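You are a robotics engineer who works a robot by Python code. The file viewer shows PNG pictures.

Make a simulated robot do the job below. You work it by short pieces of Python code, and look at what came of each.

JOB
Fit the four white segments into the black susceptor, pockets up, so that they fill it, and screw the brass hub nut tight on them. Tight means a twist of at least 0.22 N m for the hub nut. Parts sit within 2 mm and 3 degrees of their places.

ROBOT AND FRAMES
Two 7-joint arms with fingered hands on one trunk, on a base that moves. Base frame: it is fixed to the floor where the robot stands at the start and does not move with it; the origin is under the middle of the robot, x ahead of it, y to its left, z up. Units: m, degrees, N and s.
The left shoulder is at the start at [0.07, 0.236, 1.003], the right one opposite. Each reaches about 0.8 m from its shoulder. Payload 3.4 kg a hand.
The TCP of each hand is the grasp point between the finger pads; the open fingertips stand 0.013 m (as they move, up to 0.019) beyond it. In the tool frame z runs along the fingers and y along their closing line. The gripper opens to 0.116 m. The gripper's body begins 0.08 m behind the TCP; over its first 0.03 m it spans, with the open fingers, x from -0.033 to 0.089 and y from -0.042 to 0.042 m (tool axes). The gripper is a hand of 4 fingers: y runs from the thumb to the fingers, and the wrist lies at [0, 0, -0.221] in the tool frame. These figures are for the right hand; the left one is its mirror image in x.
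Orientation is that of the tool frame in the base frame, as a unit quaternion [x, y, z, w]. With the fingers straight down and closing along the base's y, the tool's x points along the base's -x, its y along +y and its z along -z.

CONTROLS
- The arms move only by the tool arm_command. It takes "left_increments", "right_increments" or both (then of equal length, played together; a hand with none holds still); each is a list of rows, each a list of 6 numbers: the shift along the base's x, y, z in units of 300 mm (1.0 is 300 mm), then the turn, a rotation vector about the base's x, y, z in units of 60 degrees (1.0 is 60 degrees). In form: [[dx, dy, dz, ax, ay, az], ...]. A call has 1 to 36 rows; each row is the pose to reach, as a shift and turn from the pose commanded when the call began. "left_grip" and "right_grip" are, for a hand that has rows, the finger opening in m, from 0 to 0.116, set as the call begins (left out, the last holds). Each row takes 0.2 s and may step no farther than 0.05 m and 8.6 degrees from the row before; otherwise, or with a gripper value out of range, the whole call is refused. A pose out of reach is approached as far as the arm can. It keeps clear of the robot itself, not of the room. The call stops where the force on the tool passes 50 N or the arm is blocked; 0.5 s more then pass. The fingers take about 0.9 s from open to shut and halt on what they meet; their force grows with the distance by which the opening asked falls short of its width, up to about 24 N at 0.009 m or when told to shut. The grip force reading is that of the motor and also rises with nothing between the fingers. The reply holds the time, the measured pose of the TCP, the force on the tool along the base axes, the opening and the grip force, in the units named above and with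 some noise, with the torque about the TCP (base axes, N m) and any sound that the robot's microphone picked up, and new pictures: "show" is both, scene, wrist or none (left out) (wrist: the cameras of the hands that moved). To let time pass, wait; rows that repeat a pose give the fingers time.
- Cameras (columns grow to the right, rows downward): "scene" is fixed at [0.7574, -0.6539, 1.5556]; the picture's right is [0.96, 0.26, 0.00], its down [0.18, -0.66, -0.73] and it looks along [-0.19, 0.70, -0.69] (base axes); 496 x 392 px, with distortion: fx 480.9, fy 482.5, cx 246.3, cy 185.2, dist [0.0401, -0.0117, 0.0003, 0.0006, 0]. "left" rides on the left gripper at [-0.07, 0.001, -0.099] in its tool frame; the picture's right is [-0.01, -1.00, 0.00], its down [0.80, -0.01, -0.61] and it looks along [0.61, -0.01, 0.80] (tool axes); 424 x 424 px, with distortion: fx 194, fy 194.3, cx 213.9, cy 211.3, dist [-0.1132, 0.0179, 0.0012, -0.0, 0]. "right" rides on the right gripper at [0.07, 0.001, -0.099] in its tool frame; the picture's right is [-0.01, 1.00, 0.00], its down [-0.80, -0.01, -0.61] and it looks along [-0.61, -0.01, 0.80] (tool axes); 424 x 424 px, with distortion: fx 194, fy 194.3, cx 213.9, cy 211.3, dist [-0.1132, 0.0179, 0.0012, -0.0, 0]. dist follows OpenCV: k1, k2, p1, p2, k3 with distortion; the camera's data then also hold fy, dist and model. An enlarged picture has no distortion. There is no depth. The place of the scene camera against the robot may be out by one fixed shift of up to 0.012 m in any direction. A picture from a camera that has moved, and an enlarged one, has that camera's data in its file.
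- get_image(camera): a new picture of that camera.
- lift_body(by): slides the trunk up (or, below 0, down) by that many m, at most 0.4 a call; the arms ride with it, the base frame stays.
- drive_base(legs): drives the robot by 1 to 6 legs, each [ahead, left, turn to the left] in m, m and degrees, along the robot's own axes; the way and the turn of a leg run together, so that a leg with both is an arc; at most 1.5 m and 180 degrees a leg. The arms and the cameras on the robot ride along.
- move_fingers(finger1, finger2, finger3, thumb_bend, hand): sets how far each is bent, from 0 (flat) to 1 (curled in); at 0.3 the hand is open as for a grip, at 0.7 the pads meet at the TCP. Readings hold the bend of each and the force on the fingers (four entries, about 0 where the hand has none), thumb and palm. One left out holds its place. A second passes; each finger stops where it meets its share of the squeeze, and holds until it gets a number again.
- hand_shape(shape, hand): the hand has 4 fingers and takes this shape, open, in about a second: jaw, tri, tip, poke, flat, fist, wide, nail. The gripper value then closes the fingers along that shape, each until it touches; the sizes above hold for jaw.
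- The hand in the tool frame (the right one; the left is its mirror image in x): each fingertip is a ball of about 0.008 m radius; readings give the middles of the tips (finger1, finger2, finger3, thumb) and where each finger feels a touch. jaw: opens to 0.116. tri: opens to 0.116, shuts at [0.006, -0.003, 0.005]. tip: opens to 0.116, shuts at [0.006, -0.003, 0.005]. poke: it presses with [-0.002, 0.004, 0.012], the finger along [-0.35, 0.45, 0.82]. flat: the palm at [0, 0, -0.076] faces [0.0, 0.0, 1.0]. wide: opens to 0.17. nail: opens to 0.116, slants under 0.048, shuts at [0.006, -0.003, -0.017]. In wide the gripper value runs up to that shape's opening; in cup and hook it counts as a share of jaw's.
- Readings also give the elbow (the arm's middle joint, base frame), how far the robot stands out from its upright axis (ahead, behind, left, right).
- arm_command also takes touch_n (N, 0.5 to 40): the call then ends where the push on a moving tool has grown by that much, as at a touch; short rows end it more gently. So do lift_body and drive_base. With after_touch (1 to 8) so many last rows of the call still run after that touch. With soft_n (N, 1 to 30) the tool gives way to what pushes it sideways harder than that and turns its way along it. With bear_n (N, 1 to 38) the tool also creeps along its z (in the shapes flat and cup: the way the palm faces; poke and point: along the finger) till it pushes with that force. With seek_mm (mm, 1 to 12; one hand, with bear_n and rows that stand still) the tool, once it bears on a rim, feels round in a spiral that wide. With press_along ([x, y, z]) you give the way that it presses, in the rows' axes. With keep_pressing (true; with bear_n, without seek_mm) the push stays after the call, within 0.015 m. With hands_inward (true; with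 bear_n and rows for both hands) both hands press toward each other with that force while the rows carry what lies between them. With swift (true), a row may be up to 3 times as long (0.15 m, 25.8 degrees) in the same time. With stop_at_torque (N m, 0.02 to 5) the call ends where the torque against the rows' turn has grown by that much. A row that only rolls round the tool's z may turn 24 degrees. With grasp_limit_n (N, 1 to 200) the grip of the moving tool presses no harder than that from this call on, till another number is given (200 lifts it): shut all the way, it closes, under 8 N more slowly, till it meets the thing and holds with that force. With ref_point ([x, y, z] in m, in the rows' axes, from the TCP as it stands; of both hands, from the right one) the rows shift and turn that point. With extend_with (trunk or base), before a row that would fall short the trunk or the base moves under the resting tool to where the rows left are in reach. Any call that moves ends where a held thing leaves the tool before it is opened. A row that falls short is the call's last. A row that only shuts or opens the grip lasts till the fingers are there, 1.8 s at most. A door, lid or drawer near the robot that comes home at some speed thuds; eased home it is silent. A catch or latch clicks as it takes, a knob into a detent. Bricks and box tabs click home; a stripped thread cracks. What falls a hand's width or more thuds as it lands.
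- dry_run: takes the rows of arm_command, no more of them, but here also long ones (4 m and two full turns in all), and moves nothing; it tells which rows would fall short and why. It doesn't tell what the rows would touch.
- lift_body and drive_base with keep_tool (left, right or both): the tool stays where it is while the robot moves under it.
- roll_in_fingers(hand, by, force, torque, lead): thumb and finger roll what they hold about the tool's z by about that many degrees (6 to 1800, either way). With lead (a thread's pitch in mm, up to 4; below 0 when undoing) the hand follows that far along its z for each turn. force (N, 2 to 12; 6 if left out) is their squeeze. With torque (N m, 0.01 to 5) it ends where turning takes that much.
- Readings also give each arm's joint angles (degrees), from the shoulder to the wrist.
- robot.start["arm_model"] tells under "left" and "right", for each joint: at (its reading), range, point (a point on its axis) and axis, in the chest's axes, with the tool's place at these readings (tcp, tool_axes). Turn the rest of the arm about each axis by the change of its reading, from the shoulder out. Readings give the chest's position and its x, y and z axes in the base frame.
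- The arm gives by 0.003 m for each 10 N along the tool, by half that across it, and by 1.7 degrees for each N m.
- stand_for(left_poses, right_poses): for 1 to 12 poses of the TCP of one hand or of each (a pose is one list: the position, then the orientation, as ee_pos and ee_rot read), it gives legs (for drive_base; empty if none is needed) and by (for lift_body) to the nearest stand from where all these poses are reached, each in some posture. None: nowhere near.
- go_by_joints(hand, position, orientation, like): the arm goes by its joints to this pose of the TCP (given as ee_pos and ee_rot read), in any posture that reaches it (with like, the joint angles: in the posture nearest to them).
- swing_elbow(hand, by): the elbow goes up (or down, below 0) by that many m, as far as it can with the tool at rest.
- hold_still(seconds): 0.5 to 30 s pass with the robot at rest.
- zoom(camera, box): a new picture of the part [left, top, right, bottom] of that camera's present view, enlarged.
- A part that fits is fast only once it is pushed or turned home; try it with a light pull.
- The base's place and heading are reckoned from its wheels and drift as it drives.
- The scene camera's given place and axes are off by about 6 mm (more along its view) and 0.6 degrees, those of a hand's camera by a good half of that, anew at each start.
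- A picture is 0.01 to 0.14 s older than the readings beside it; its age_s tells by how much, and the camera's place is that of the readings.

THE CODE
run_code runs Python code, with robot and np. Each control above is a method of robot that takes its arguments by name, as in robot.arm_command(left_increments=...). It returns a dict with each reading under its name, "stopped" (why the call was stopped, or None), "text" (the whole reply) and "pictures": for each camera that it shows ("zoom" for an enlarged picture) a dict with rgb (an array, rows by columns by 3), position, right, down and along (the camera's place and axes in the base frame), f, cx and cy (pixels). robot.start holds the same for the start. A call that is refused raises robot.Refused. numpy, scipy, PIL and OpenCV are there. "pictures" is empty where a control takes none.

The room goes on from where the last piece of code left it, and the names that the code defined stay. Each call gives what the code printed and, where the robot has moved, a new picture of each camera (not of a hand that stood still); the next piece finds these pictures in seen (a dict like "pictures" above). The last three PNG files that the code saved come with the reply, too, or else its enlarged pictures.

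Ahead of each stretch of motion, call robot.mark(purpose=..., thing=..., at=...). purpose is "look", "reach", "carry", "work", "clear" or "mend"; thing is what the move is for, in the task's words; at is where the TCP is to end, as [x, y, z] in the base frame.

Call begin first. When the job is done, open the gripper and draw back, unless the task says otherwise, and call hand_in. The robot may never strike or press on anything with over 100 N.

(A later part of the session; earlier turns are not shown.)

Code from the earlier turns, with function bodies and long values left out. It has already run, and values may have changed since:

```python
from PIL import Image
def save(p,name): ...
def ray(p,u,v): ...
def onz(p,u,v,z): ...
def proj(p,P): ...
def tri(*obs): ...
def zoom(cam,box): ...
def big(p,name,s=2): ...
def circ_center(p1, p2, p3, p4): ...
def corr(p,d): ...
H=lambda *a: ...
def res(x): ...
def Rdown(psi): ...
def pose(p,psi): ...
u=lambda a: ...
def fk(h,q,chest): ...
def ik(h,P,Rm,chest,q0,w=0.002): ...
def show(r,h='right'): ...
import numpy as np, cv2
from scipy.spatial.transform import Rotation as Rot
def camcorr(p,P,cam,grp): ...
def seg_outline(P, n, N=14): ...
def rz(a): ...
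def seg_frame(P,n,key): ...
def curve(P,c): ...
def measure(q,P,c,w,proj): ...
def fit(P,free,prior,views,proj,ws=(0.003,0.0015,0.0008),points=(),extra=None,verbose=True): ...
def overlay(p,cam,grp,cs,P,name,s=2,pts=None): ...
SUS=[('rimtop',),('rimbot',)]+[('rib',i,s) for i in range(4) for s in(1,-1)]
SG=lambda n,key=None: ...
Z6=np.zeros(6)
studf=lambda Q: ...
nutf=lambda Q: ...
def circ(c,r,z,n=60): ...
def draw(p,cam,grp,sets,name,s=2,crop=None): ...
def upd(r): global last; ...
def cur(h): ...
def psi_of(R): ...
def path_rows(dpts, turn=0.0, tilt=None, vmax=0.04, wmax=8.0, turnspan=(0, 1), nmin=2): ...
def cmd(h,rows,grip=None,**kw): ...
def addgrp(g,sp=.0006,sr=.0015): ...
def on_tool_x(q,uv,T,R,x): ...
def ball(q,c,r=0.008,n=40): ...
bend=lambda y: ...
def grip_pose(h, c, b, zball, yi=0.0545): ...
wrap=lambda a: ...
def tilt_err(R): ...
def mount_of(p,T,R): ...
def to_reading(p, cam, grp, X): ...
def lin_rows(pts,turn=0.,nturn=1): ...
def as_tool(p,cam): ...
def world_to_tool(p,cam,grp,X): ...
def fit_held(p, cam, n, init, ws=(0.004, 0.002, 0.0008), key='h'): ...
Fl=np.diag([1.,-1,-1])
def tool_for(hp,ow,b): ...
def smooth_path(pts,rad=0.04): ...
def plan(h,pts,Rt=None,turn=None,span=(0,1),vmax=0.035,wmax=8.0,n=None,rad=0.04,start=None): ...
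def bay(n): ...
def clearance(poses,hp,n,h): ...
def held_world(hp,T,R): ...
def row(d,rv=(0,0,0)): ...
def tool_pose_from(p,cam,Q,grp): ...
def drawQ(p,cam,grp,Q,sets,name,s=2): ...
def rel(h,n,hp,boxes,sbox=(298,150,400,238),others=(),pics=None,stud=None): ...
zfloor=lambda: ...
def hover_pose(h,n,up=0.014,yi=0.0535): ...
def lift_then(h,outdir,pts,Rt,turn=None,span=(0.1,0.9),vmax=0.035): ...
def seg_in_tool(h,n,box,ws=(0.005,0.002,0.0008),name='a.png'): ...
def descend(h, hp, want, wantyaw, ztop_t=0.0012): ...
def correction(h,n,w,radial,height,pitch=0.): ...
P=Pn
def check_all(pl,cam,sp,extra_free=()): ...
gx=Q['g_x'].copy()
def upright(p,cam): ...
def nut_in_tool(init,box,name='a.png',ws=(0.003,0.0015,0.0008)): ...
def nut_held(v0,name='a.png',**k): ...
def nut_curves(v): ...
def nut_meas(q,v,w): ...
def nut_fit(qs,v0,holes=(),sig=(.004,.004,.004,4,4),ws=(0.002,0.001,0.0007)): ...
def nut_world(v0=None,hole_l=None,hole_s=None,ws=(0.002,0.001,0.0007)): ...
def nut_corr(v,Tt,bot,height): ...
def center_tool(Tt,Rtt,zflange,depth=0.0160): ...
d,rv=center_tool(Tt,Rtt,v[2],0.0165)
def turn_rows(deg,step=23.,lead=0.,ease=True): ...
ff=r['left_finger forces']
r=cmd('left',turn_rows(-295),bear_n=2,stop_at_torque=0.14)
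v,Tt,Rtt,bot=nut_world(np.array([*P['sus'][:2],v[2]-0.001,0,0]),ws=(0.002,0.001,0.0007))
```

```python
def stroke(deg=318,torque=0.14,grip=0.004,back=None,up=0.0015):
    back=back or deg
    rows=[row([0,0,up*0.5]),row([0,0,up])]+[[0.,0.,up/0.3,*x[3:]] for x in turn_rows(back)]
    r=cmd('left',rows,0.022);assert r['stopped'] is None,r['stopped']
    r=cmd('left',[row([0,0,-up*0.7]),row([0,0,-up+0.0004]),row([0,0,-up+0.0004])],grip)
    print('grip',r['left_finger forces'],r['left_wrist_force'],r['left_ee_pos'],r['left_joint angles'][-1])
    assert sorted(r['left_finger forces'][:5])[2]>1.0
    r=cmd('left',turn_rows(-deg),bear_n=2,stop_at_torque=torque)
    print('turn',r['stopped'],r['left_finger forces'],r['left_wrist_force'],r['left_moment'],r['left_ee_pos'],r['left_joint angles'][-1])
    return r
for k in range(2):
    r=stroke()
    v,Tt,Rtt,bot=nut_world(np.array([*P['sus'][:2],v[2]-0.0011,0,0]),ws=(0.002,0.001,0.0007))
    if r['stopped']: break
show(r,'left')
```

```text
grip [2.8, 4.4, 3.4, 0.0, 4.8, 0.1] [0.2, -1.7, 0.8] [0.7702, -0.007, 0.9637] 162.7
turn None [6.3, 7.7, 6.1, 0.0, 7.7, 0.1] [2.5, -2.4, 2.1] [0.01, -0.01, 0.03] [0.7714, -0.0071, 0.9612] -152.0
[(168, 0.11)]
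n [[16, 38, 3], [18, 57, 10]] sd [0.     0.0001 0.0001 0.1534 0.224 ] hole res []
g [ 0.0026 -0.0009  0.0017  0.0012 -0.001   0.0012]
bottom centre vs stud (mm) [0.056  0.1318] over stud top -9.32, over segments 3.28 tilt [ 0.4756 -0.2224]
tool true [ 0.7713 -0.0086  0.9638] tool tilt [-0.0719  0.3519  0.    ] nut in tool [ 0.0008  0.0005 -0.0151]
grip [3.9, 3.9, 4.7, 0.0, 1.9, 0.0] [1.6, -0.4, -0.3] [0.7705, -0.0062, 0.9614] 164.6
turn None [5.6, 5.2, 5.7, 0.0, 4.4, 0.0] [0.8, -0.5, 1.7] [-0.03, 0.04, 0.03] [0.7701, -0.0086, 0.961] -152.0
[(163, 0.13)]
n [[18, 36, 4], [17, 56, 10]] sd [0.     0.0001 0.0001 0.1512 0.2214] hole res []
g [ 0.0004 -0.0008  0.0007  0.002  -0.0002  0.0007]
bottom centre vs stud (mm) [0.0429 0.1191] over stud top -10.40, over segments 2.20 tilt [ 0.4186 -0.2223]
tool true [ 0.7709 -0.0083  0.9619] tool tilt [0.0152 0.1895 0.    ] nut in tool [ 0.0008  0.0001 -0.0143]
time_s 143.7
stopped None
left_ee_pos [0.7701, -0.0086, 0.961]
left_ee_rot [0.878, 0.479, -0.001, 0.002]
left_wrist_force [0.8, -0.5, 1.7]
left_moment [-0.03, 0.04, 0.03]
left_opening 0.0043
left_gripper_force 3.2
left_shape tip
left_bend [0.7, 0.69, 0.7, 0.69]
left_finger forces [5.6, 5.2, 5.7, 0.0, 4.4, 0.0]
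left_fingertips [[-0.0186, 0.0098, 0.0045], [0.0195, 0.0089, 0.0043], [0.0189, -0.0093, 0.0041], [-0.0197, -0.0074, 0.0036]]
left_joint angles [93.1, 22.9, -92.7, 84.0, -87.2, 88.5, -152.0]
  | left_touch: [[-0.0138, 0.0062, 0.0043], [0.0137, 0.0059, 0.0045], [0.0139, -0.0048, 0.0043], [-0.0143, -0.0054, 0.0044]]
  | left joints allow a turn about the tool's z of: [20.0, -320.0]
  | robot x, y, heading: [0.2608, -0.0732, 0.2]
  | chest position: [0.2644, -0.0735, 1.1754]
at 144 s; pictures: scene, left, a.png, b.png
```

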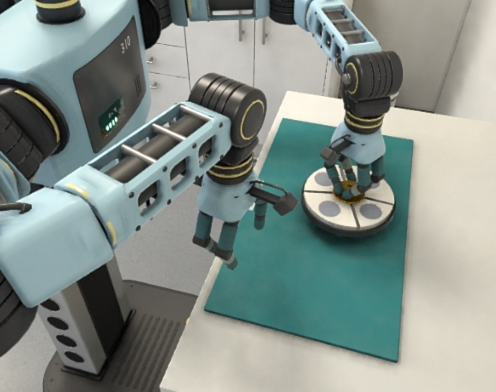

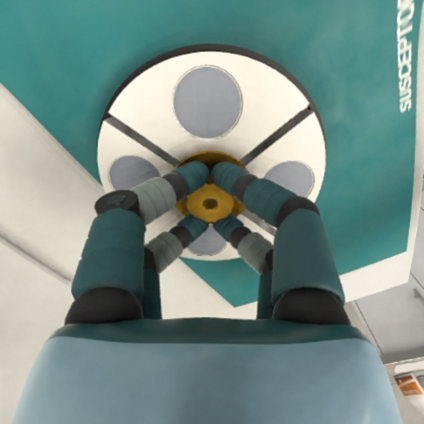

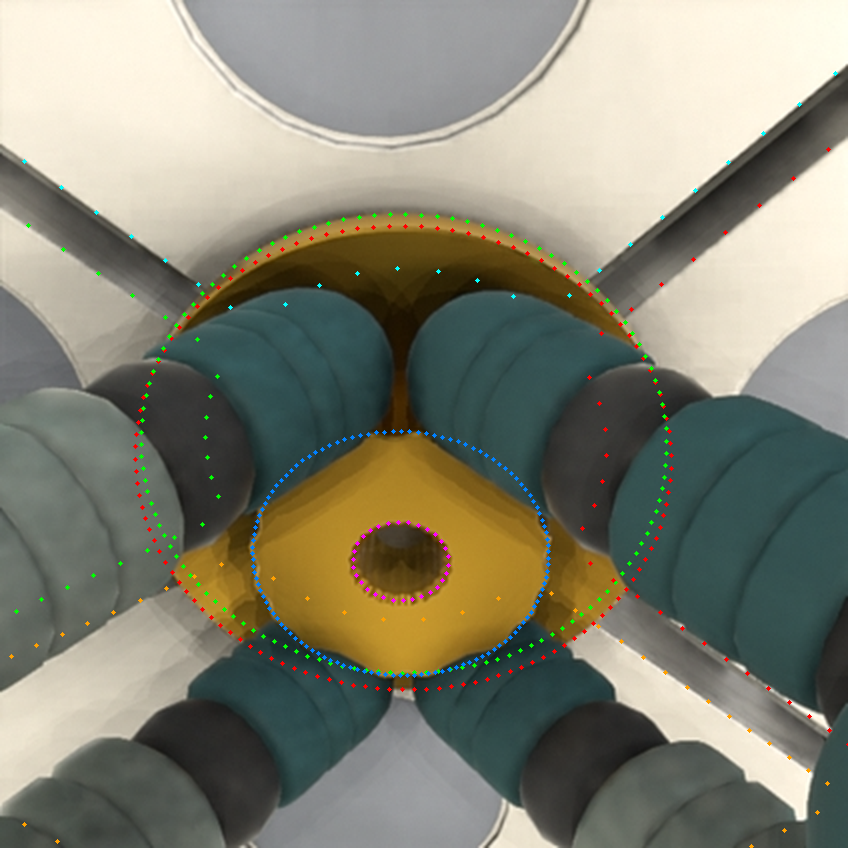

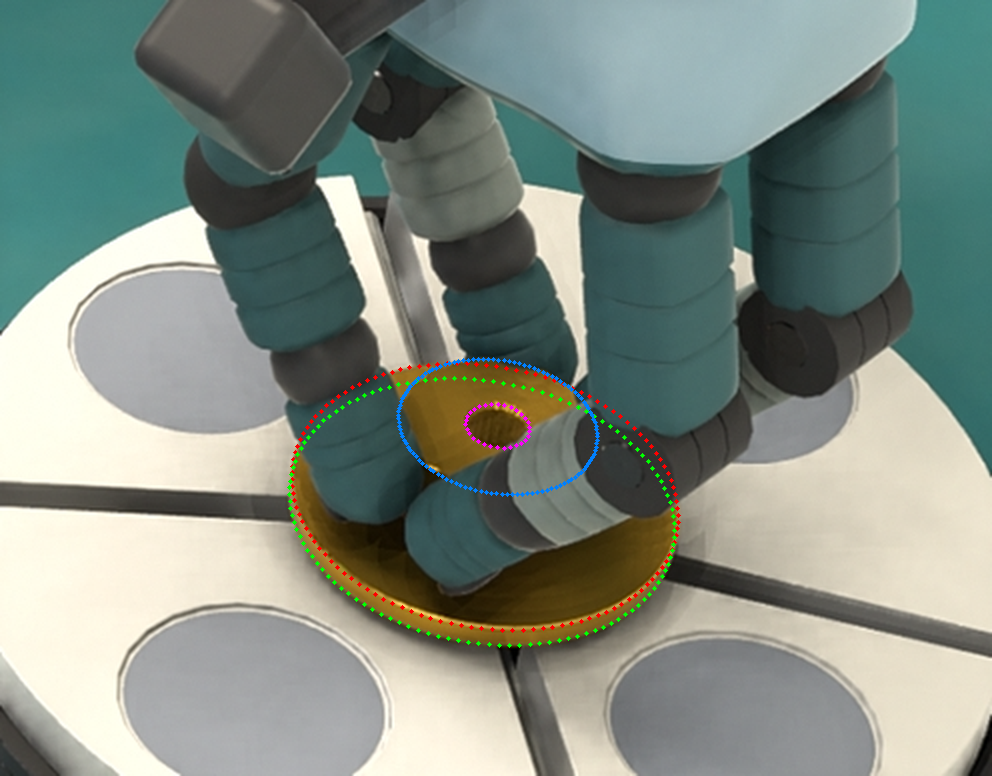

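```python
def regrip(back,grip=0.004,up=0.0015,dz=0.0,dxy=(0,0)):
    rows=[row([0,0,up*0.5]),row([dxy[0],dxy[1],up])]+[[dxy[0]/0.3,dxy[1]/0.3,up/0.3,*x[3:]] for x in turn_rows(back)]
    r=cmd('left',rows,0.022);assert r['stopped'] is None,r['stopped']
    r=cmd('left',[row([0,0,(-up+dz)*0.7]),row([0,0,-up+dz]),row([0,0,-up+dz])],grip)
    print('grip',r['left_finger forces'],r['left_wrist_force'],r['left_moment'],r['left_ee_pos'],r['left_joint angles'][-1])
    assert sorted(r['left_finger forces'][:5])[2]>1.0
    return r
regrip(314,dz=0.001)
r=cmd('left',turn_rows(-318),bear_n=2,stop_at_torque=0.12);show(r,'left')
v,Tt,Rtt,bot=nut_world(np.array([*P['sus'][:2],v[2]-0.0011,0,0]),ws=(0.002,0.001,0.0007))
```

```text
grip [6.7, 6.5, 9.7, 0.0, 5.9, 0.0] [1.6, -0.4, 0.2] [0.03, -0.04, 0.01] [0.7702, -0.0077, 0.9609] 161.5
time_s 155.0
stopped None
left_ee_pos [0.7699, -0.0074, 0.9605]
left_ee_rot [0.893, 0.45, 0.0, 0.002]
left_wrist_force [1.8, -0.4, 2.1]
left_moment [-0.05, -0.04, 0.04]
left_opening 0.0047
left_gripper_force 1.4
left_shape tip
left_bend [0.69, 0.71, 0.7, 0.69]
left_finger forces [3.3, 4.8, 3.2, 0.0, 4.3, 0.1]
left_fingertips [[-0.0189, 0.01, 0.0037], [0.0187, 0.0066, 0.0044], [0.0188, -0.0078, 0.0035], [-0.0192, -0.0082, 0.0037]]
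left_joint angles [91.7, 23.1, -90.9, 84.0, -88.6, 89.6, -155.8]
  | left_touch: [[-0.0132, 0.0077, 0.0035], [0.0131, 0.0052, 0.0029], [0.0133, -0.0062, 0.004], [-0.0128, -0.007, 0.004]]
  | left joints allow a turn about the tool's z of: [10.0, -330.0]
  | robot x, y, heading: [0.2609, -0.0732, 0.2]
  | chest position: [0.2652, -0.0729, 1.1745]
[(165, 0.14)]
n [[19, 38, 3], [18, 55, 11]] sd [0.     0.0001 0.0001 0.1516 0.2194] hole res []
g [ 0.0001 -0.0001 -0.0002  0.0017 -0.0011  0.    ]
bottom centre vs stud (mm) [0.0354 0.1366] over stud top -11.42, over segments 1.18 tilt [ 0.4096 -0.2026]
tool true [ 0.7714 -0.008   0.9607] tool tilt [0.0699 0.308  0.    ] nut in tool [ 0.0002  0.0004 -0.0141]
at 155 s; pictures: scene, left, a.png, b.png
```

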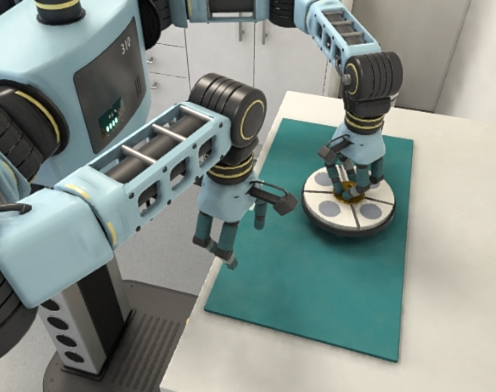

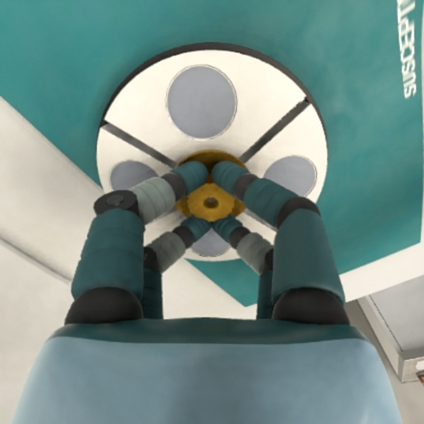

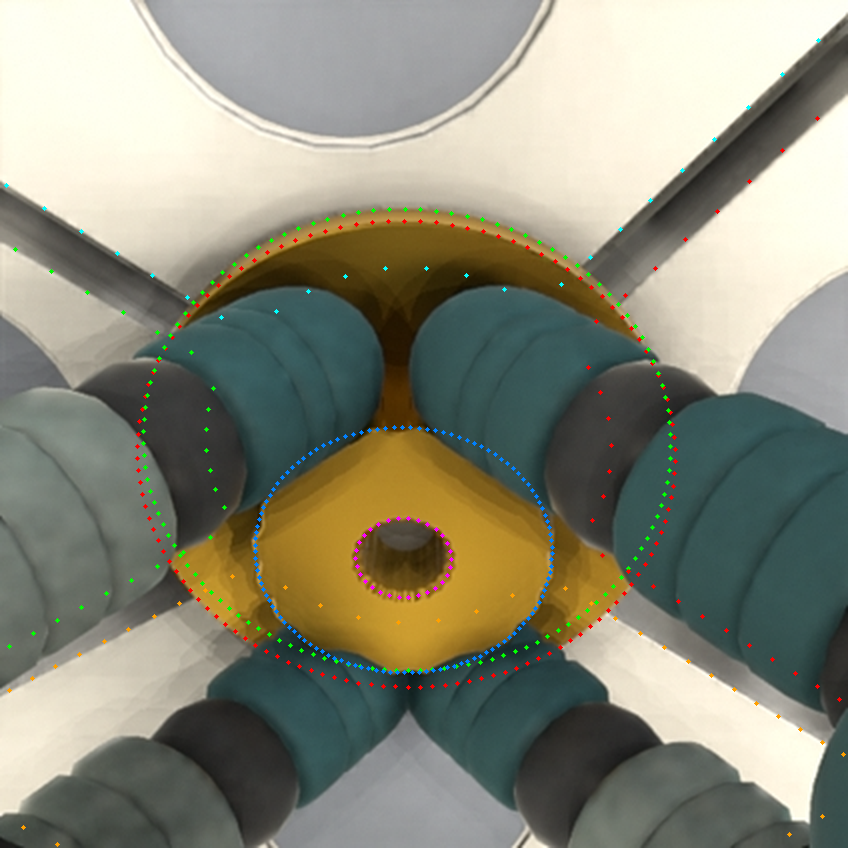

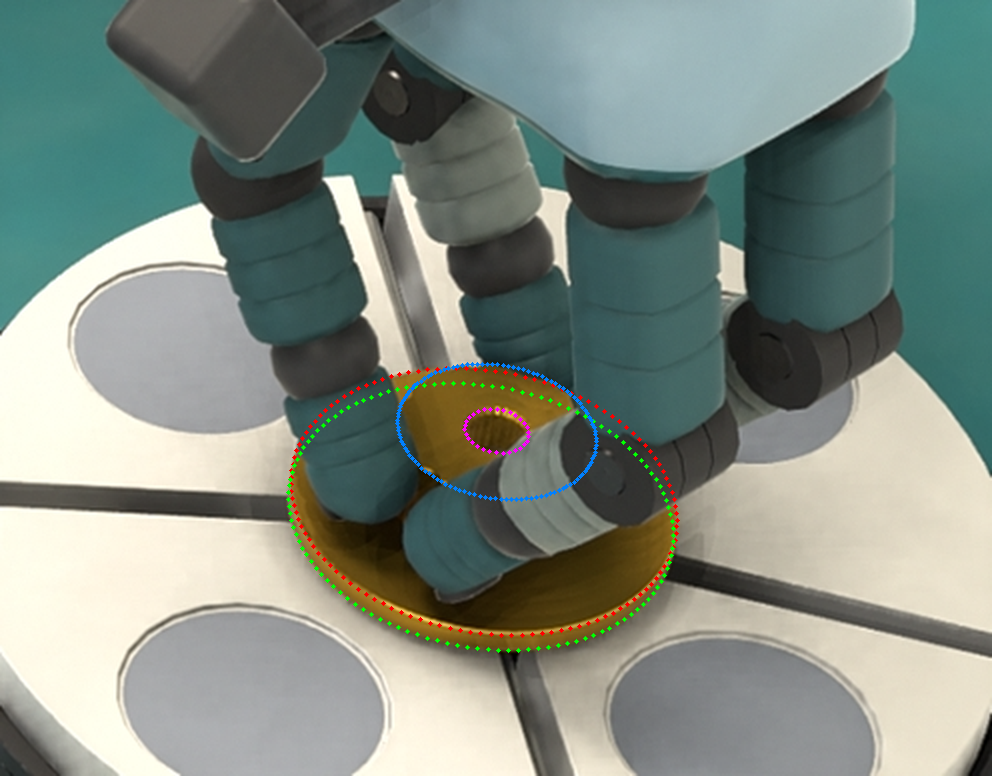

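```python
regrip(320,grip=0.003,dz=0.001)
angs=list(np.cumsum([12,22,22,22,22,22,20,16]+[10]*16));print(angs[-1])
r=cmd('left',[row([0,0,0],[0,0,-np.radians(a)]) for a in angs],bear_n=2,stop_at_torque=0.12);show(r,'left')
v,Tt,Rtt,bot=nut_world(np.array([*P['sus'][:2],v[2]-0.001,0,0]),ws=(0.002,0.001,0.0007))
```

```text
grip [8.4, 8.5, 9.4, 0.0, 7.7, 0.1] [1.5, -2.3, -0.1] [-0.04, -0.02, 0.06] [0.7704, -0.008, 0.9583] 163.9
318
time_s 165.8
stopped stopped in row 20 (left hand): the torque grew by the amount asked; the commanded pose is now the measured one
left_ee_pos [0.7721, -0.0061, 0.9579]
left_ee_rot [0.607, 0.795, 0.0, 0.002]
left_wrist_force [0.3, -0.2, 0.8]
left_moment [-0.01, 0.02, 0.04]
left_opening 0.0028
left_gripper_force 7.3
left_shape tip
left_bend [0.71, 0.73, 0.71, 0.75]
left_finger forces [9.0, 10.5, 7.6, 0.1, 9.6, 0.0]
left_fingertips [[-0.0187, 0.0074, 0.0025], [0.0188, 0.0031, 0.0016], [0.019, -0.0072, 0.0026], [-0.0201, -0.0034, 0.002]]
left_joint angles [90.3, 23.0, -89.9, 83.7, -89.9, 89.9, -104.1]
  | left_touch: [[-0.0142, 0.0052, 0.003], [0.0125, 0.0015, 0.002], [0.0129, -0.0049, 0.0036], [-0.0153, -0.0026, 0.0025]]
  | left joints allow a turn about the tool's z of: [60.0, -270.0]
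  | robot x, y, heading: [0.2608, -0.0732, 0.2]
  | chest position: [0.265, -0.0728, 1.1777]
  | stopped in row 20 (left hand): the torque grew by the amount asked; the commanded pose is now the measured one
[(156, 0.14)]
n [[18, 32, 3], [18, 54, 8]] sd [0.     0.0001 0.0001 0.1471 0.2074] hole res []
g [ 0.0004 -0.0009  0.0009  0.0032 -0.0003 -0.01  ]
bottom centre vs stud (mm) [-0.0437 -0.0415] over stud top -12.09, over segments 0.51 tilt [0.1466 0.2766]
tool true [ 0.7728 -0.0073  0.9586] tool tilt [-0.092   0.1674  0.    ] nut in tool [-0.      0.0017 -0.0127]
at 166 s; pictures: scene, left, a.png, b.png
```

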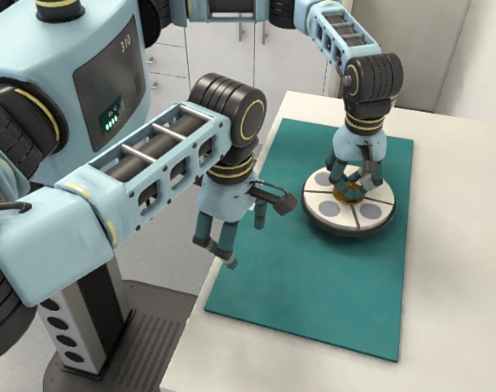

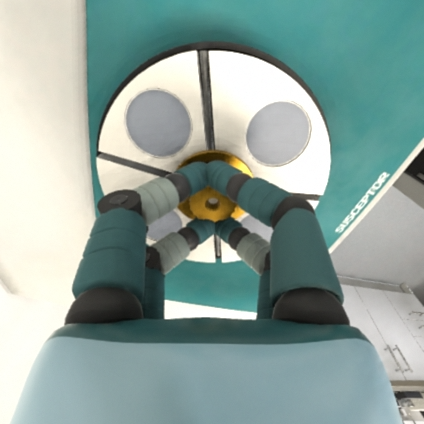

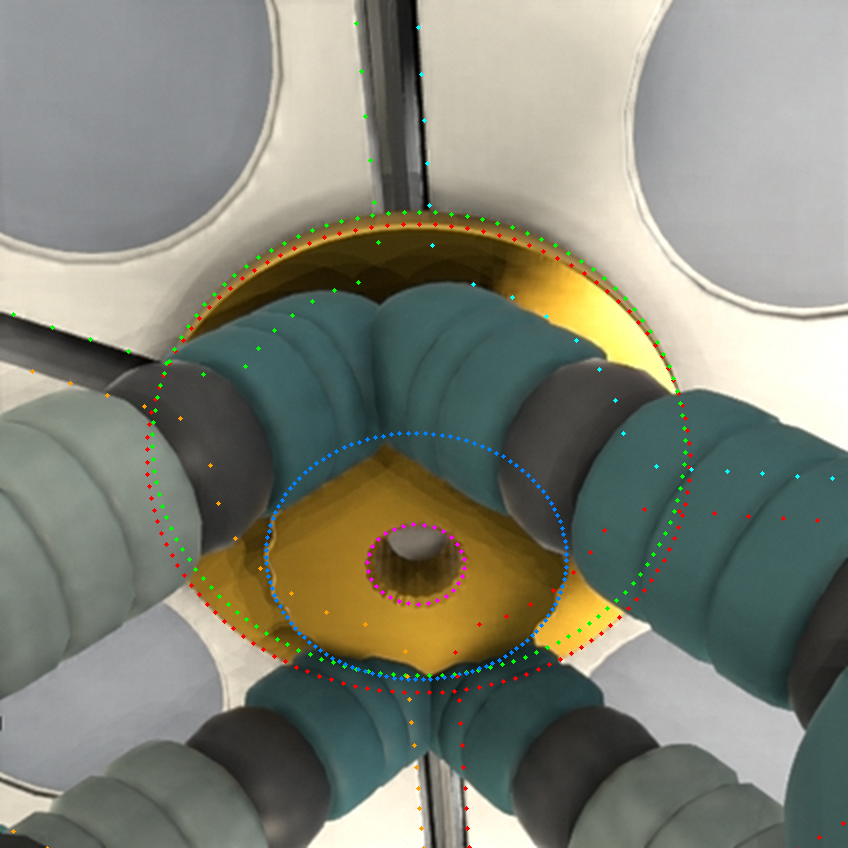

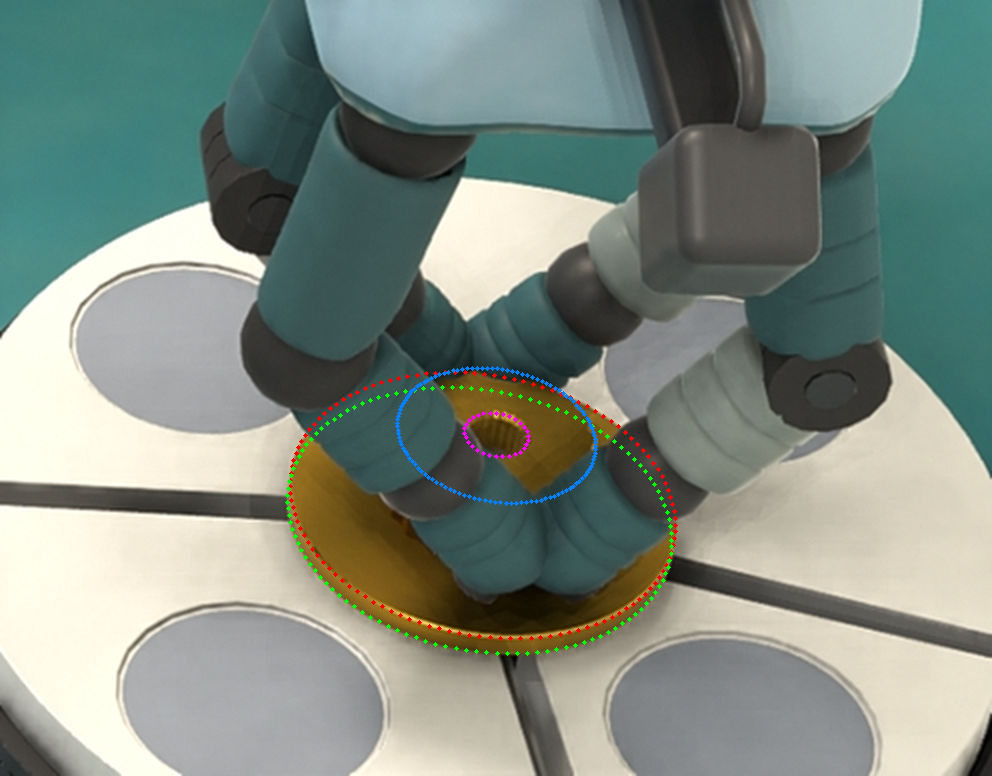

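```python
def psi_now(): return psi_of(cur('left')[1])
def tighten(deg,guard,step=2.):
    n=int(np.ceil(deg/step));angs=list(np.arange(1,n+1)*deg/n)+[deg,deg]
    a0=psi_now()
    r=cmd('left',[row([0,0,0],[0,0,-np.radians(a)]) for a in angs],stop_at_torque=guard)
    print('turned %.1f'%wrap(a0-psi_now()));show(r,'left');return r
def sus_check(box=(298,160,400,240)):
    sp=zoom('scene',box);Q=dict(P);allc=[c for m in 'ABCD' for c in SG(m,'f'+m)[:1]]
    pr={}
    for m in 'ABCD':pr['f'+m]=(P['f'+m],[.003,.003,.0003,3,.3,.3])
    pr['sus']=(P['sus'],[.003,.003,.0001])
    Q,SD=fit(Q,['sus','fA','fB','fC','fD'],pr,[(sp,'s',None,SUS[:2]+allc)],proj,ws=(0.002,0.0012,0.0007))
    print('sus shift',1e3*(Q['sus']-P['sus']))
    for m in 'ABCD': print(m,'shift',1e3*(Q['f'+m][:3]-P['f'+m][:3]),'yaw %.2f'%(Q['f'+m][3]-P['f'+m][3]))
    drawQ(sp,'s',None,P,[curve(P,c)[0] for c in allc]+[np.vstack([curve(P,('rib',i,s))[0] for i in range(4) for s in(1,-1)])],'b.png')
    return Q
r=tighten(12,0.27)
Q=sus_check()
```

```text
turned 11.3
time_s 168.3
stopped None
left_ee_pos [0.7731, -0.0066, 0.9581]
left_ee_rot [0.682, 0.731, 0.001, -0.001]
left_wrist_force [2.3, -1.7, 2.6]
left_moment [0.04, 0.0, 0.11]
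left_opening 0.0008
left_gripper_force 0.7
left_shape tip
left_bend [0.69, 0.71, 0.68, 0.72]
left_finger forces [3.2, 3.6, 3.7, 0.1, 7.7, 0.1]
left_fingertips [[-0.0187, 0.0095, 0.005], [0.0189, 0.0059, 0.0035], [0.0194, -0.0113, 0.0047], [-0.0209, -0.0058, 0.0033]]
left_joint angles [90.4, 22.7, -89.8, 83.2, -89.8, 90.3, -115.7]
  | left_touch: [[-0.0161, 0.0067, 0.01], [0.0138, 0.0038, 0.0026], [0.0149, -0.0084, 0.0064], [-0.0152, -0.0065, 0.0016]]
  | left joints allow a turn about the tool's z of: [50.0, -290.0]
  | robot x, y, heading: [0.2609, -0.0732, 0.2]
  | chest position: [0.265, -0.0729, 1.1778]
[(187, 0.09)]
sus shift [-0.1031  0.1463 -0.0135]
A shift [-0.1306  0.622  -0.0758] yaw -0.91
B shift [-0.246   0.2138 -0.0117] yaw -0.03
C shift [0.2318 0.2025 0.0046] yaw -0.02
D shift [-0.1021  0.0161 -0.0121] yaw -0.03
at 168 s; pictures: scene, left, b.png
```

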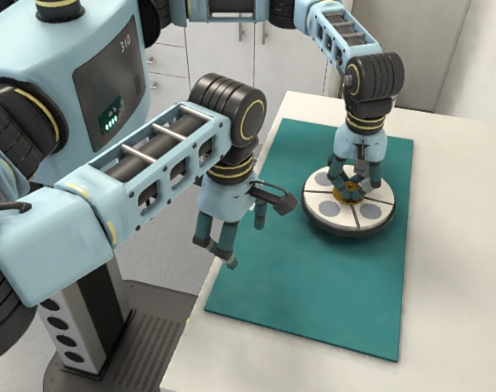

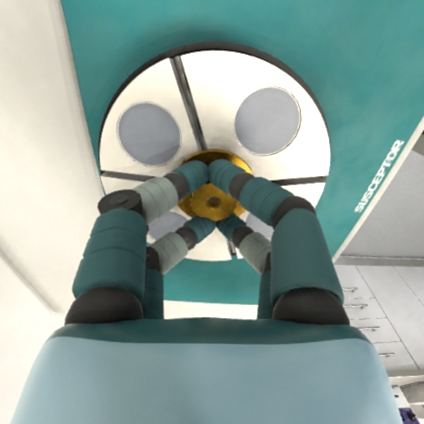

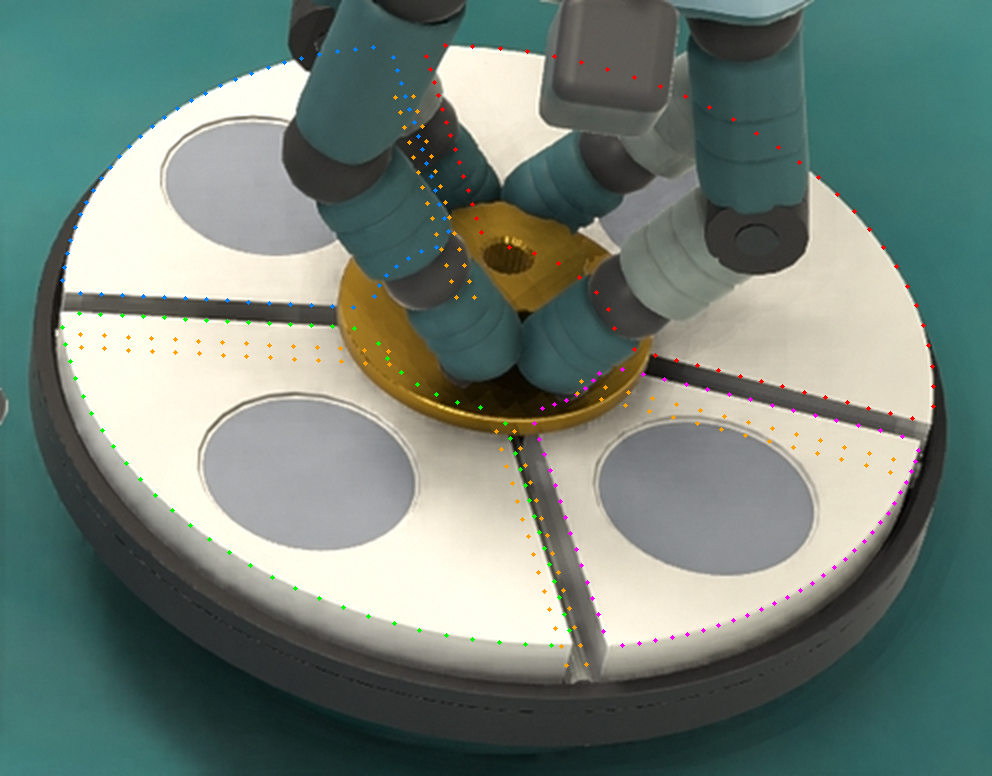

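```python
d=np.array([-0.0014,-0.0006,0.0013])
r=cmd('left',[row(d*0.6)]+[row(d)]*5,0.0,grasp_limit_n=14);show(r,'left')
v,Tt,Rtt,bot=nut_world(np.array([*P['sus'][:2],v[2],0,0]),ws=(0.002,0.001,0.0007))
```

```text
time_s 169.7
stopped None
left_ee_pos [0.773, -0.0054, 0.9574]
left_ee_rot [0.685, 0.729, 0.0, 0.002]
left_wrist_force [8.0, 0.2, 0.1]
left_moment [-0.12, -0.06, 0.02]
left_opening 0.0001
left_gripper_force 14.3
left_shape tip
left_bend [0.71, 0.72, 0.71, 0.77]
left_finger forces [23.5, 0.0, 0.0, 0.1, 0.0, 0.1]
left_fingertips [[-0.0189, 0.0069, 0.0048], [0.0192, 0.0055, 0.0026], [0.019, -0.0063, 0.0027], [-0.0198, 0.0011, -0.0004]]
left_joint angles [90.4, 23.2, -89.7, 84.2, -90.0, 90.0, -115.7]
  | left_touch: [[-0.0173, 0.0042, 0.0051], -, -, -]
  | left joints allow a turn about the tool's z of: [50.0, -280.0]
  | robot x, y, heading: [0.2609, -0.0731, 0.2]
  | chest position: [0.2672, -0.0727, 1.1771]
[(181, 0.15)]
n [[16, 24, 1], [15, 54, 5]] sd [0.     0.0001 0.0001 0.1698 0.2182] hole res []
g [ 0.0021  0.0009  0.0011  0.0043  0.0009 -0.0007]
bottom centre vs stud (mm) [-0.0401  0.0234] over stud top -12.13, over segments 0.47 tilt [0.1789 0.1111]
tool true [ 0.7739 -0.0072  0.9597] tool tilt [-0.1771  0.1995  0.    ] nut in tool [-0.0004  0.0027 -0.0139]
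at 170 s; pictures: scene, a.png, b.png
```

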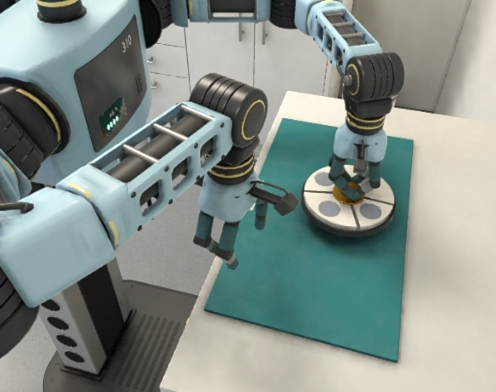

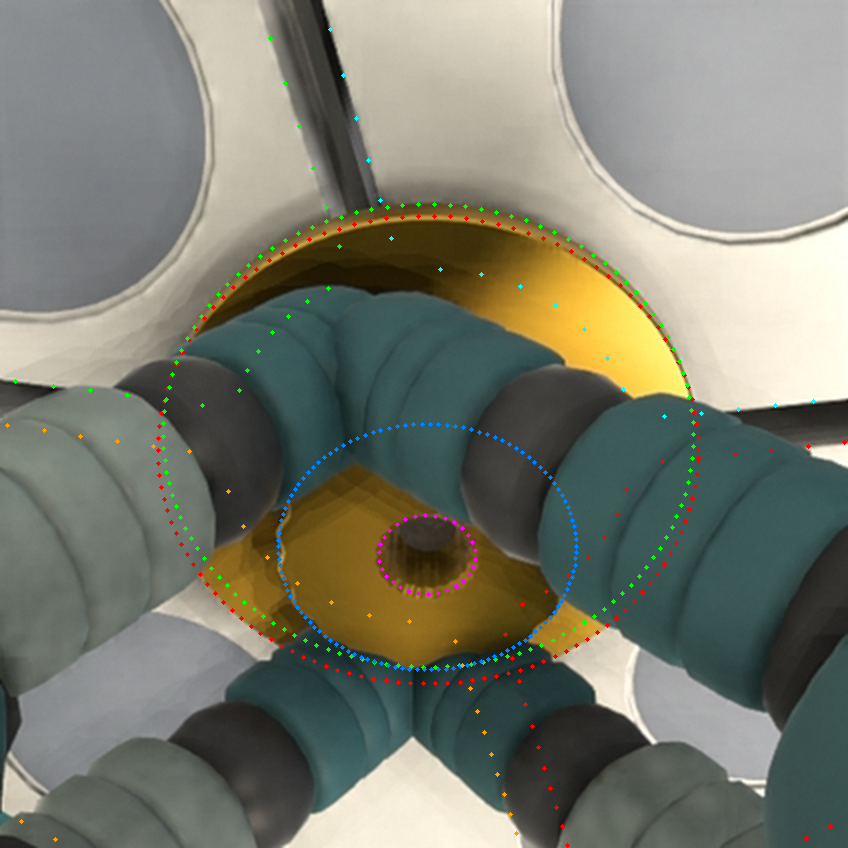

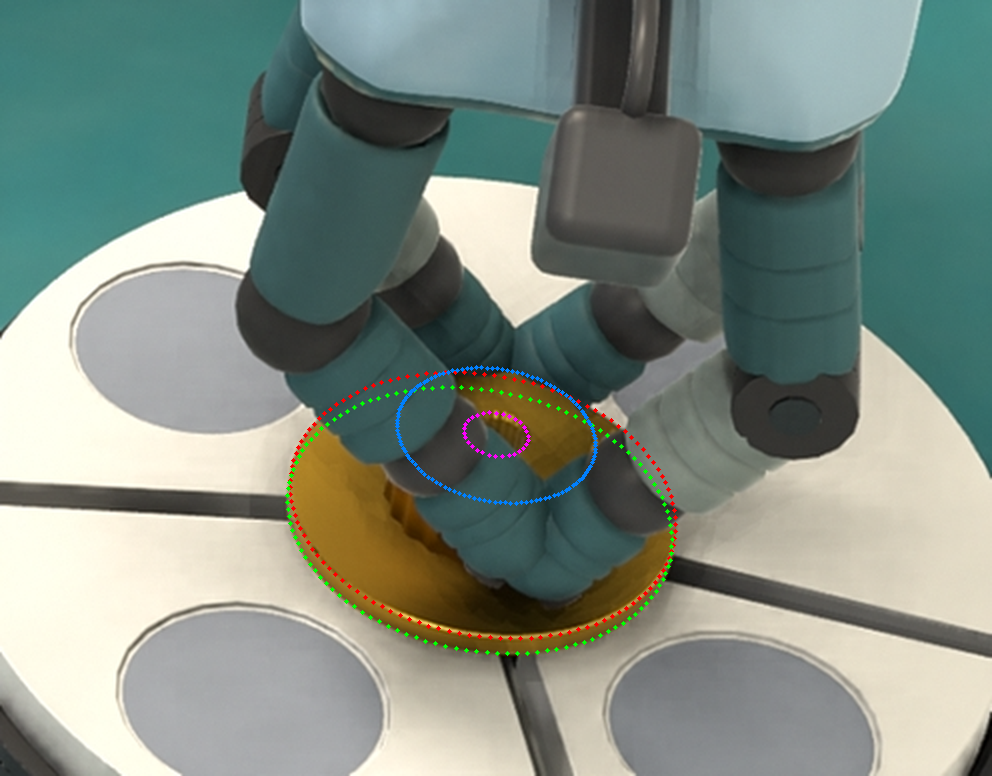

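```python
robot.mark(purpose='mend',thing='brass hub nut',at=[0.755,0.001,0.961])
# the side force of 8 N has bent the arm; take the unloaded place as about 1.5 mm back along it
T0=Tt-np.array([0.0018,0,0]);psi0=psi_of(Rtt);rv0=tilt_err(Rtt)
C=np.array([*P['sus'][:2],v[2]]);nt0=Fl@Rtt.inv().apply(C-T0);nt1=np.array([-0.019,0.0005,-0.0160]);print(nt0,psi0)
rows=[row([0,0,0.0008]),row([0,0,0.002])]
for f in np.array([0.1,0.25,0.42,0.59,0.76,0.91,1.0]):
    Rk=Rdown(psi0+48*f);ntk=nt0+(nt1-nt0)*f;ntk[2]=min(ntk[2],-0.0160)
    rows.append(row(C-Rk.apply(Fl@ntk)-T0,[0,0,np.radians(48*f)]))
r=cmd('left',rows,0.042);show(r,'left')
v,Tt,Rtt,bot=nut_world(np.array([*P['sus'][:2],v[2],0,0]),ws=(0.002,0.001,0.0007))
```

```text
[-0.0005  0.0009 -0.0139] 3.505304045842378
time_s 174.7
stopped None
left_ee_pos [0.7552, 0.0051, 0.9603]
left_ee_rot [0.33, 0.944, 0.003, 0.0]
left_wrist_force [0.0, 0.5, -0.2]
left_moment [-0.03, 0.0, 0.02]
left_opening 0.0434
left_gripper_force 0.0
left_shape tip
left_bend [0.56, 0.56, 0.55, 0.55]
left_finger forces [0.0, 0.0, 0.0, 0.0, 0.0, 0.0]
left_fingertips [[-0.0185, 0.0291, 0.0042], [0.0197, 0.0279, 0.0055], [0.02, -0.0293, 0.0043], [-0.0196, -0.03, 0.004]]
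left_joint angles [90.2, 26.5, -89.4, 89.6, -90.2, 90.8, -65.6]
  | left joints allow a turn about the tool's z of: [100.0, -230.0]
  | robot x, y, heading: [0.2608, -0.0732, 0.2]
  | chest position: [0.2648, -0.0729, 1.1765]
[(149, 0.16)]
n [[31, 20, 18], [34, 37, 35]] sd [0.     0.0001 0.0001 0.1311 0.2373] hole res []
g [ 0.0019 -0.0007  0.0011  0.0023  0.0005  0.0028]
bottom centre vs stud (mm) [-0.1643  0.0714] over stud top -12.07, over segments 0.53 tilt [0.0979 0.1269]
tool true [0.7564 0.0037 0.9615] tool tilt [-0.5253  0.0193  0.    ] nut in tool [-0.0187 -0.0001 -0.0155]
at 175 s; pictures: scene, left, a.png, b.png
```

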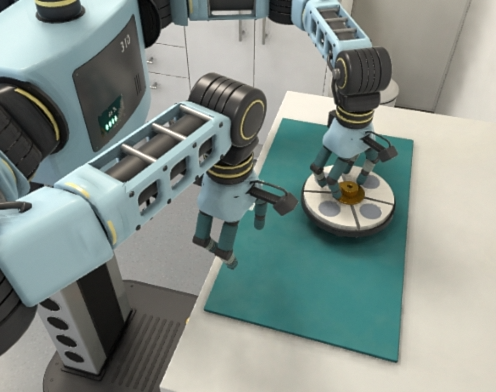

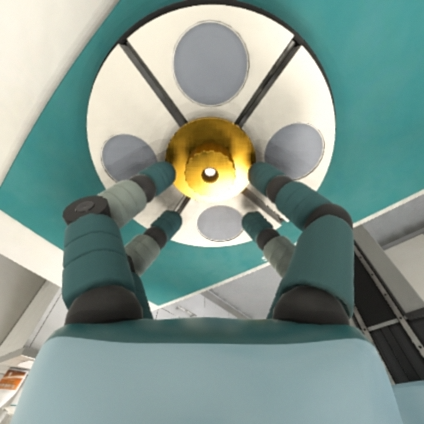

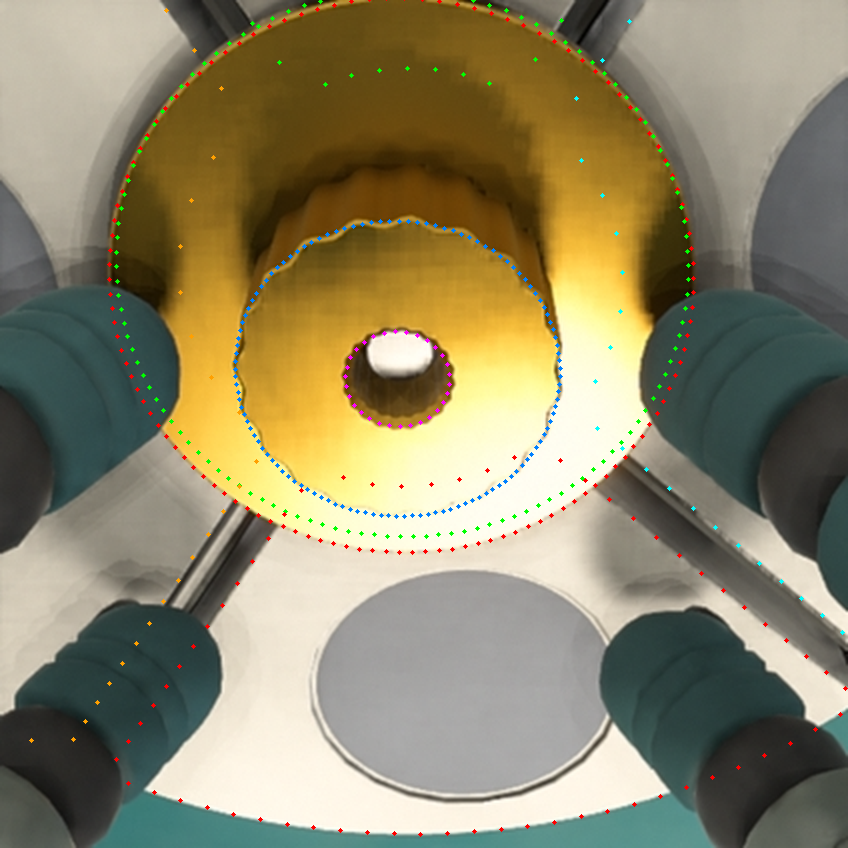

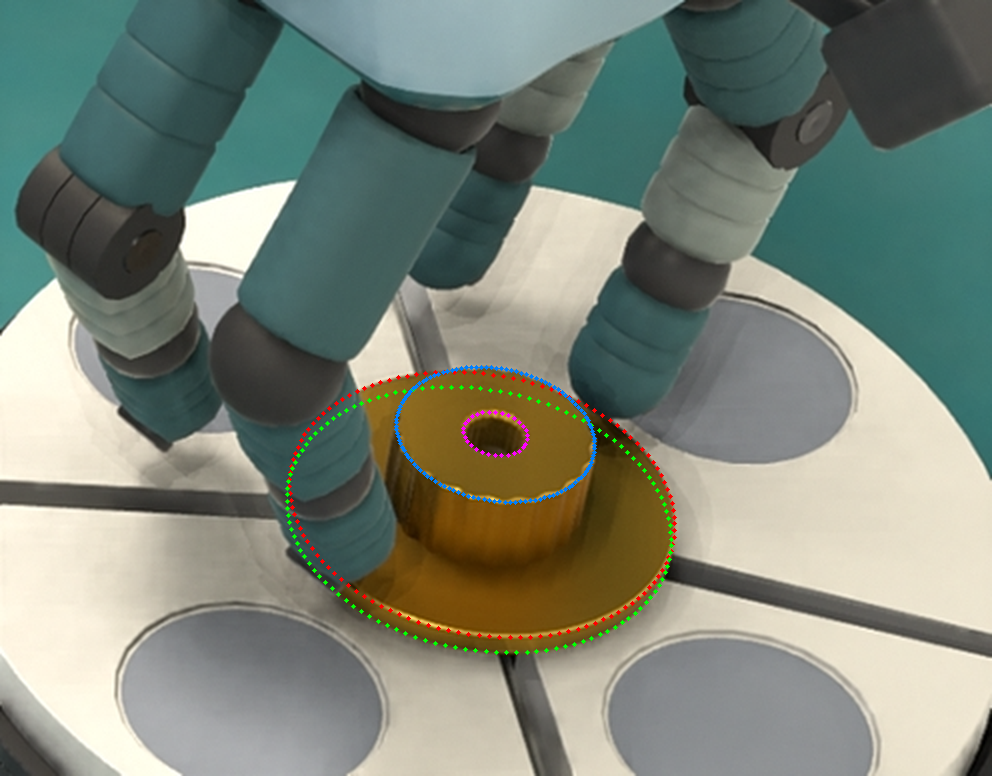

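```python
def knurl_phase(name=None):
    pl=zoom('left',[105,5,345,245]);pn=zoom('left',[172,138,252,218])
    Q=dict(P);Q['g_x']=np.r_[gx[:3],0,0,0];allc=[c for m in 'ABCD' for c in SG(m,'f'+m)[:1]];pr={'g_x':(Z6,[.003]*3+[.004]*3)}
    Q,SD=fit(Q,['g_x'],pr,[(pl,'l','x',SUS[:2])],proj,ws=(0.005,0.003),verbose=False)
    Q,SD=fit(Q,['g_x'],pr,[(pl,'l','x',SUS[:2]+allc)],proj,ws=(0.002,0.001,0.0007),verbose=False)
    q=camcorr(pn,Q,'l','x');g=np.linspace(-0.018,0.018,420);X,Y=np.meshgrid(g,-g)
    uv=proj(q,np.c_[X.ravel()+P['sus'][0],Y.ravel()+P['sus'][1],np.full(X.size,v[2]+0.014)])
    return cv2.remap(pn['rgb'],uv[:,0].reshape(X.shape).astype('f4'),uv[:,1].reshape(X.shape).astype('f4'),cv2.INTER_CUBIC)
K0=knurl_phase()
T,R=cur('left');d=R.apply([0,0.0008,-0.0005])
robot.mark(purpose='work',thing='brass hub nut',at=[0.755,0.005,0.961])
r=cmd('left',[row(d)]*5,0.0,grasp_limit_n=24);show(r,'left')
K1=knurl_phase();Image.fromarray(np.hstack([K0,K1])).save('a.png')
big(zoom('scene',[315,150,385,215]),'b.png')
```

```text
time_s 177.0
stopped None
left_ee_pos [0.7552, 0.0044, 0.9602]
left_ee_rot [0.33, 0.944, 0.003, 0.0]
left_wrist_force [-1.4, -2.2, -0.4]
left_moment [0.02, -0.01, 0.01]
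left_opening 0.0197
left_gripper_force 23.7
left_shape tip
left_bend [0.63, 0.74, 0.7, 0.61]
left_finger forces [20.6, 0.1, 0.0, 0.0, 21.8, 0.0]
left_fingertips [[-0.0189, 0.0192, 0.0041], [0.0186, 0.0003, 0.0005], [0.0193, -0.0094, 0.0017], [-0.0185, -0.0196, 0.004]]
left_joint angles [90.2, 26.7, -89.5, 89.8, -90.2, 90.8, -65.5]
  | left_touch: [[-0.0193, 0.0149, 0.0038], -, -, [-0.0184, -0.0141, 0.0031]]
  | left joints allow a turn about the tool's z of: [100.0, -230.0]
  | robot x, y, heading: [0.2608, -0.0732, 0.2]
  | chest position: [0.2647, -0.0731, 1.1765]
at 177 s; pictures: scene, left, a.png, b.png
```

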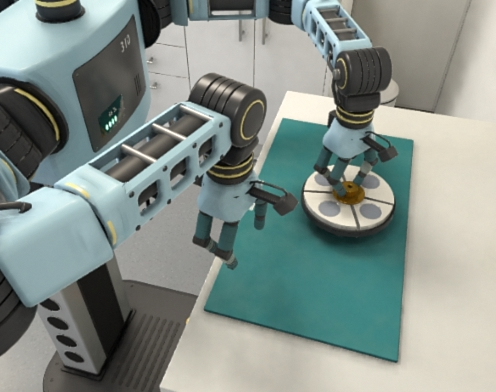

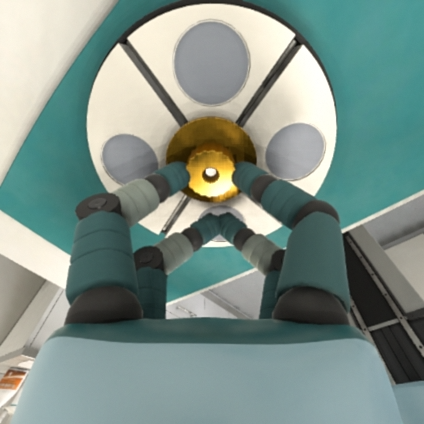

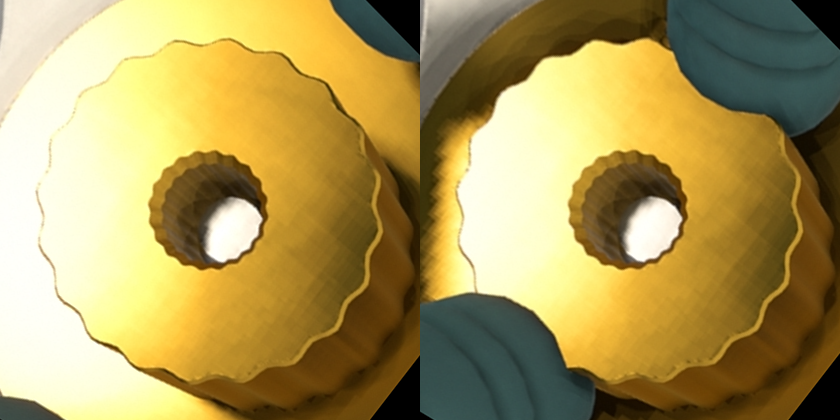

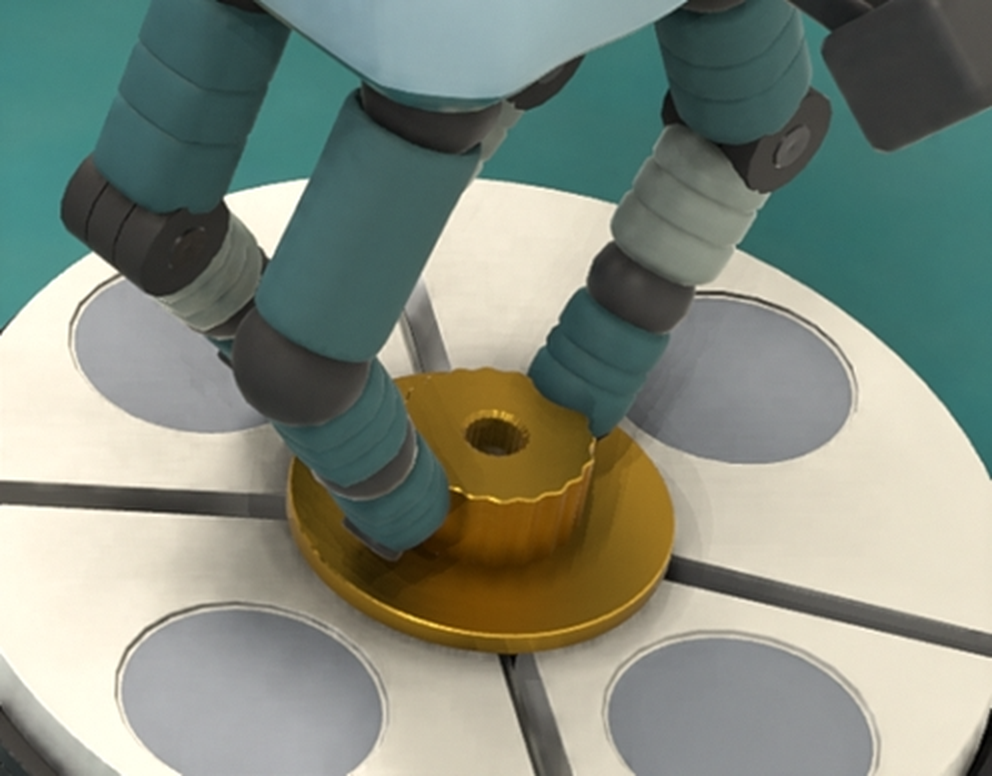

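```python
def torque_on_nut(r):
    rr=Rot.from_quat(r['left_ee_rot']).apply([-0.0187,0,0]);F=np.array(r['left_wrist_force'])
    return r['left_moment'][2]-np.cross(rr,F)[2]
Ks=[K1]
def tighten(deg,guard,step=2.):
    n=int(np.ceil(deg/step));angs=list(np.arange(1,n+1)*deg/n)+[deg]*3
    a0=psi_now();ref=cur('left')[1].apply([-0.0187,0,0])
    r=cmd('left',[row([0,0,0],[0,0,-np.radians(a)]) for a in angs],stop_at_torque=guard,ref_point=[float(x) for x in ref])
    print('turned %.1f, torque about the stud %.3f'%(wrap(a0-psi_now()),torque_on_nut(r)));show(r,'left')
    Ks.append(knurl_phase());Image.fromarray(np.hstack(Ks[-2:])).save('a.png');return r
r=tighten(10,0.30)
```

```text
turned 9.6, torque about the stud 0.278
time_s 180.5
stopped None
left_ee_pos [0.7569, 0.0075, 0.9597]
left_ee_rot [0.408, 0.913, 0.003, 0.0]
left_wrist_force [-2.2, -0.6, -0.5]
left_moment [0.05, 0.06, 0.24]
left_opening 0.0197
left_gripper_force 23.7
left_shape tip
left_bend [0.63, 0.74, 0.7, 0.61]
left_finger forces [22.8, 0.0, 0.0, 0.0, 25.1, 0.0]
left_fingertips [[-0.0189, 0.0192, 0.0041], [0.0186, 0.0003, 0.0005], [0.0193, -0.0094, 0.0017], [-0.0198, -0.0193, 0.0044]]
left_joint angles [90.2, 26.9, -89.4, 89.4, -90.2, 90.8, -75.8]
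  | left_touch: [[-0.0198, 0.0145, 0.0036], -, -, [-0.0195, -0.0142, 0.0042]]
  | left joints allow a turn about the tool's z of: [90.0, -250.0]
  | robot x, y, heading: [0.2608, -0.0732, 0.2]
  | chest position: [0.2646, -0.0731, 1.1765]
at 180 s; pictures: scene, left, a.png
```

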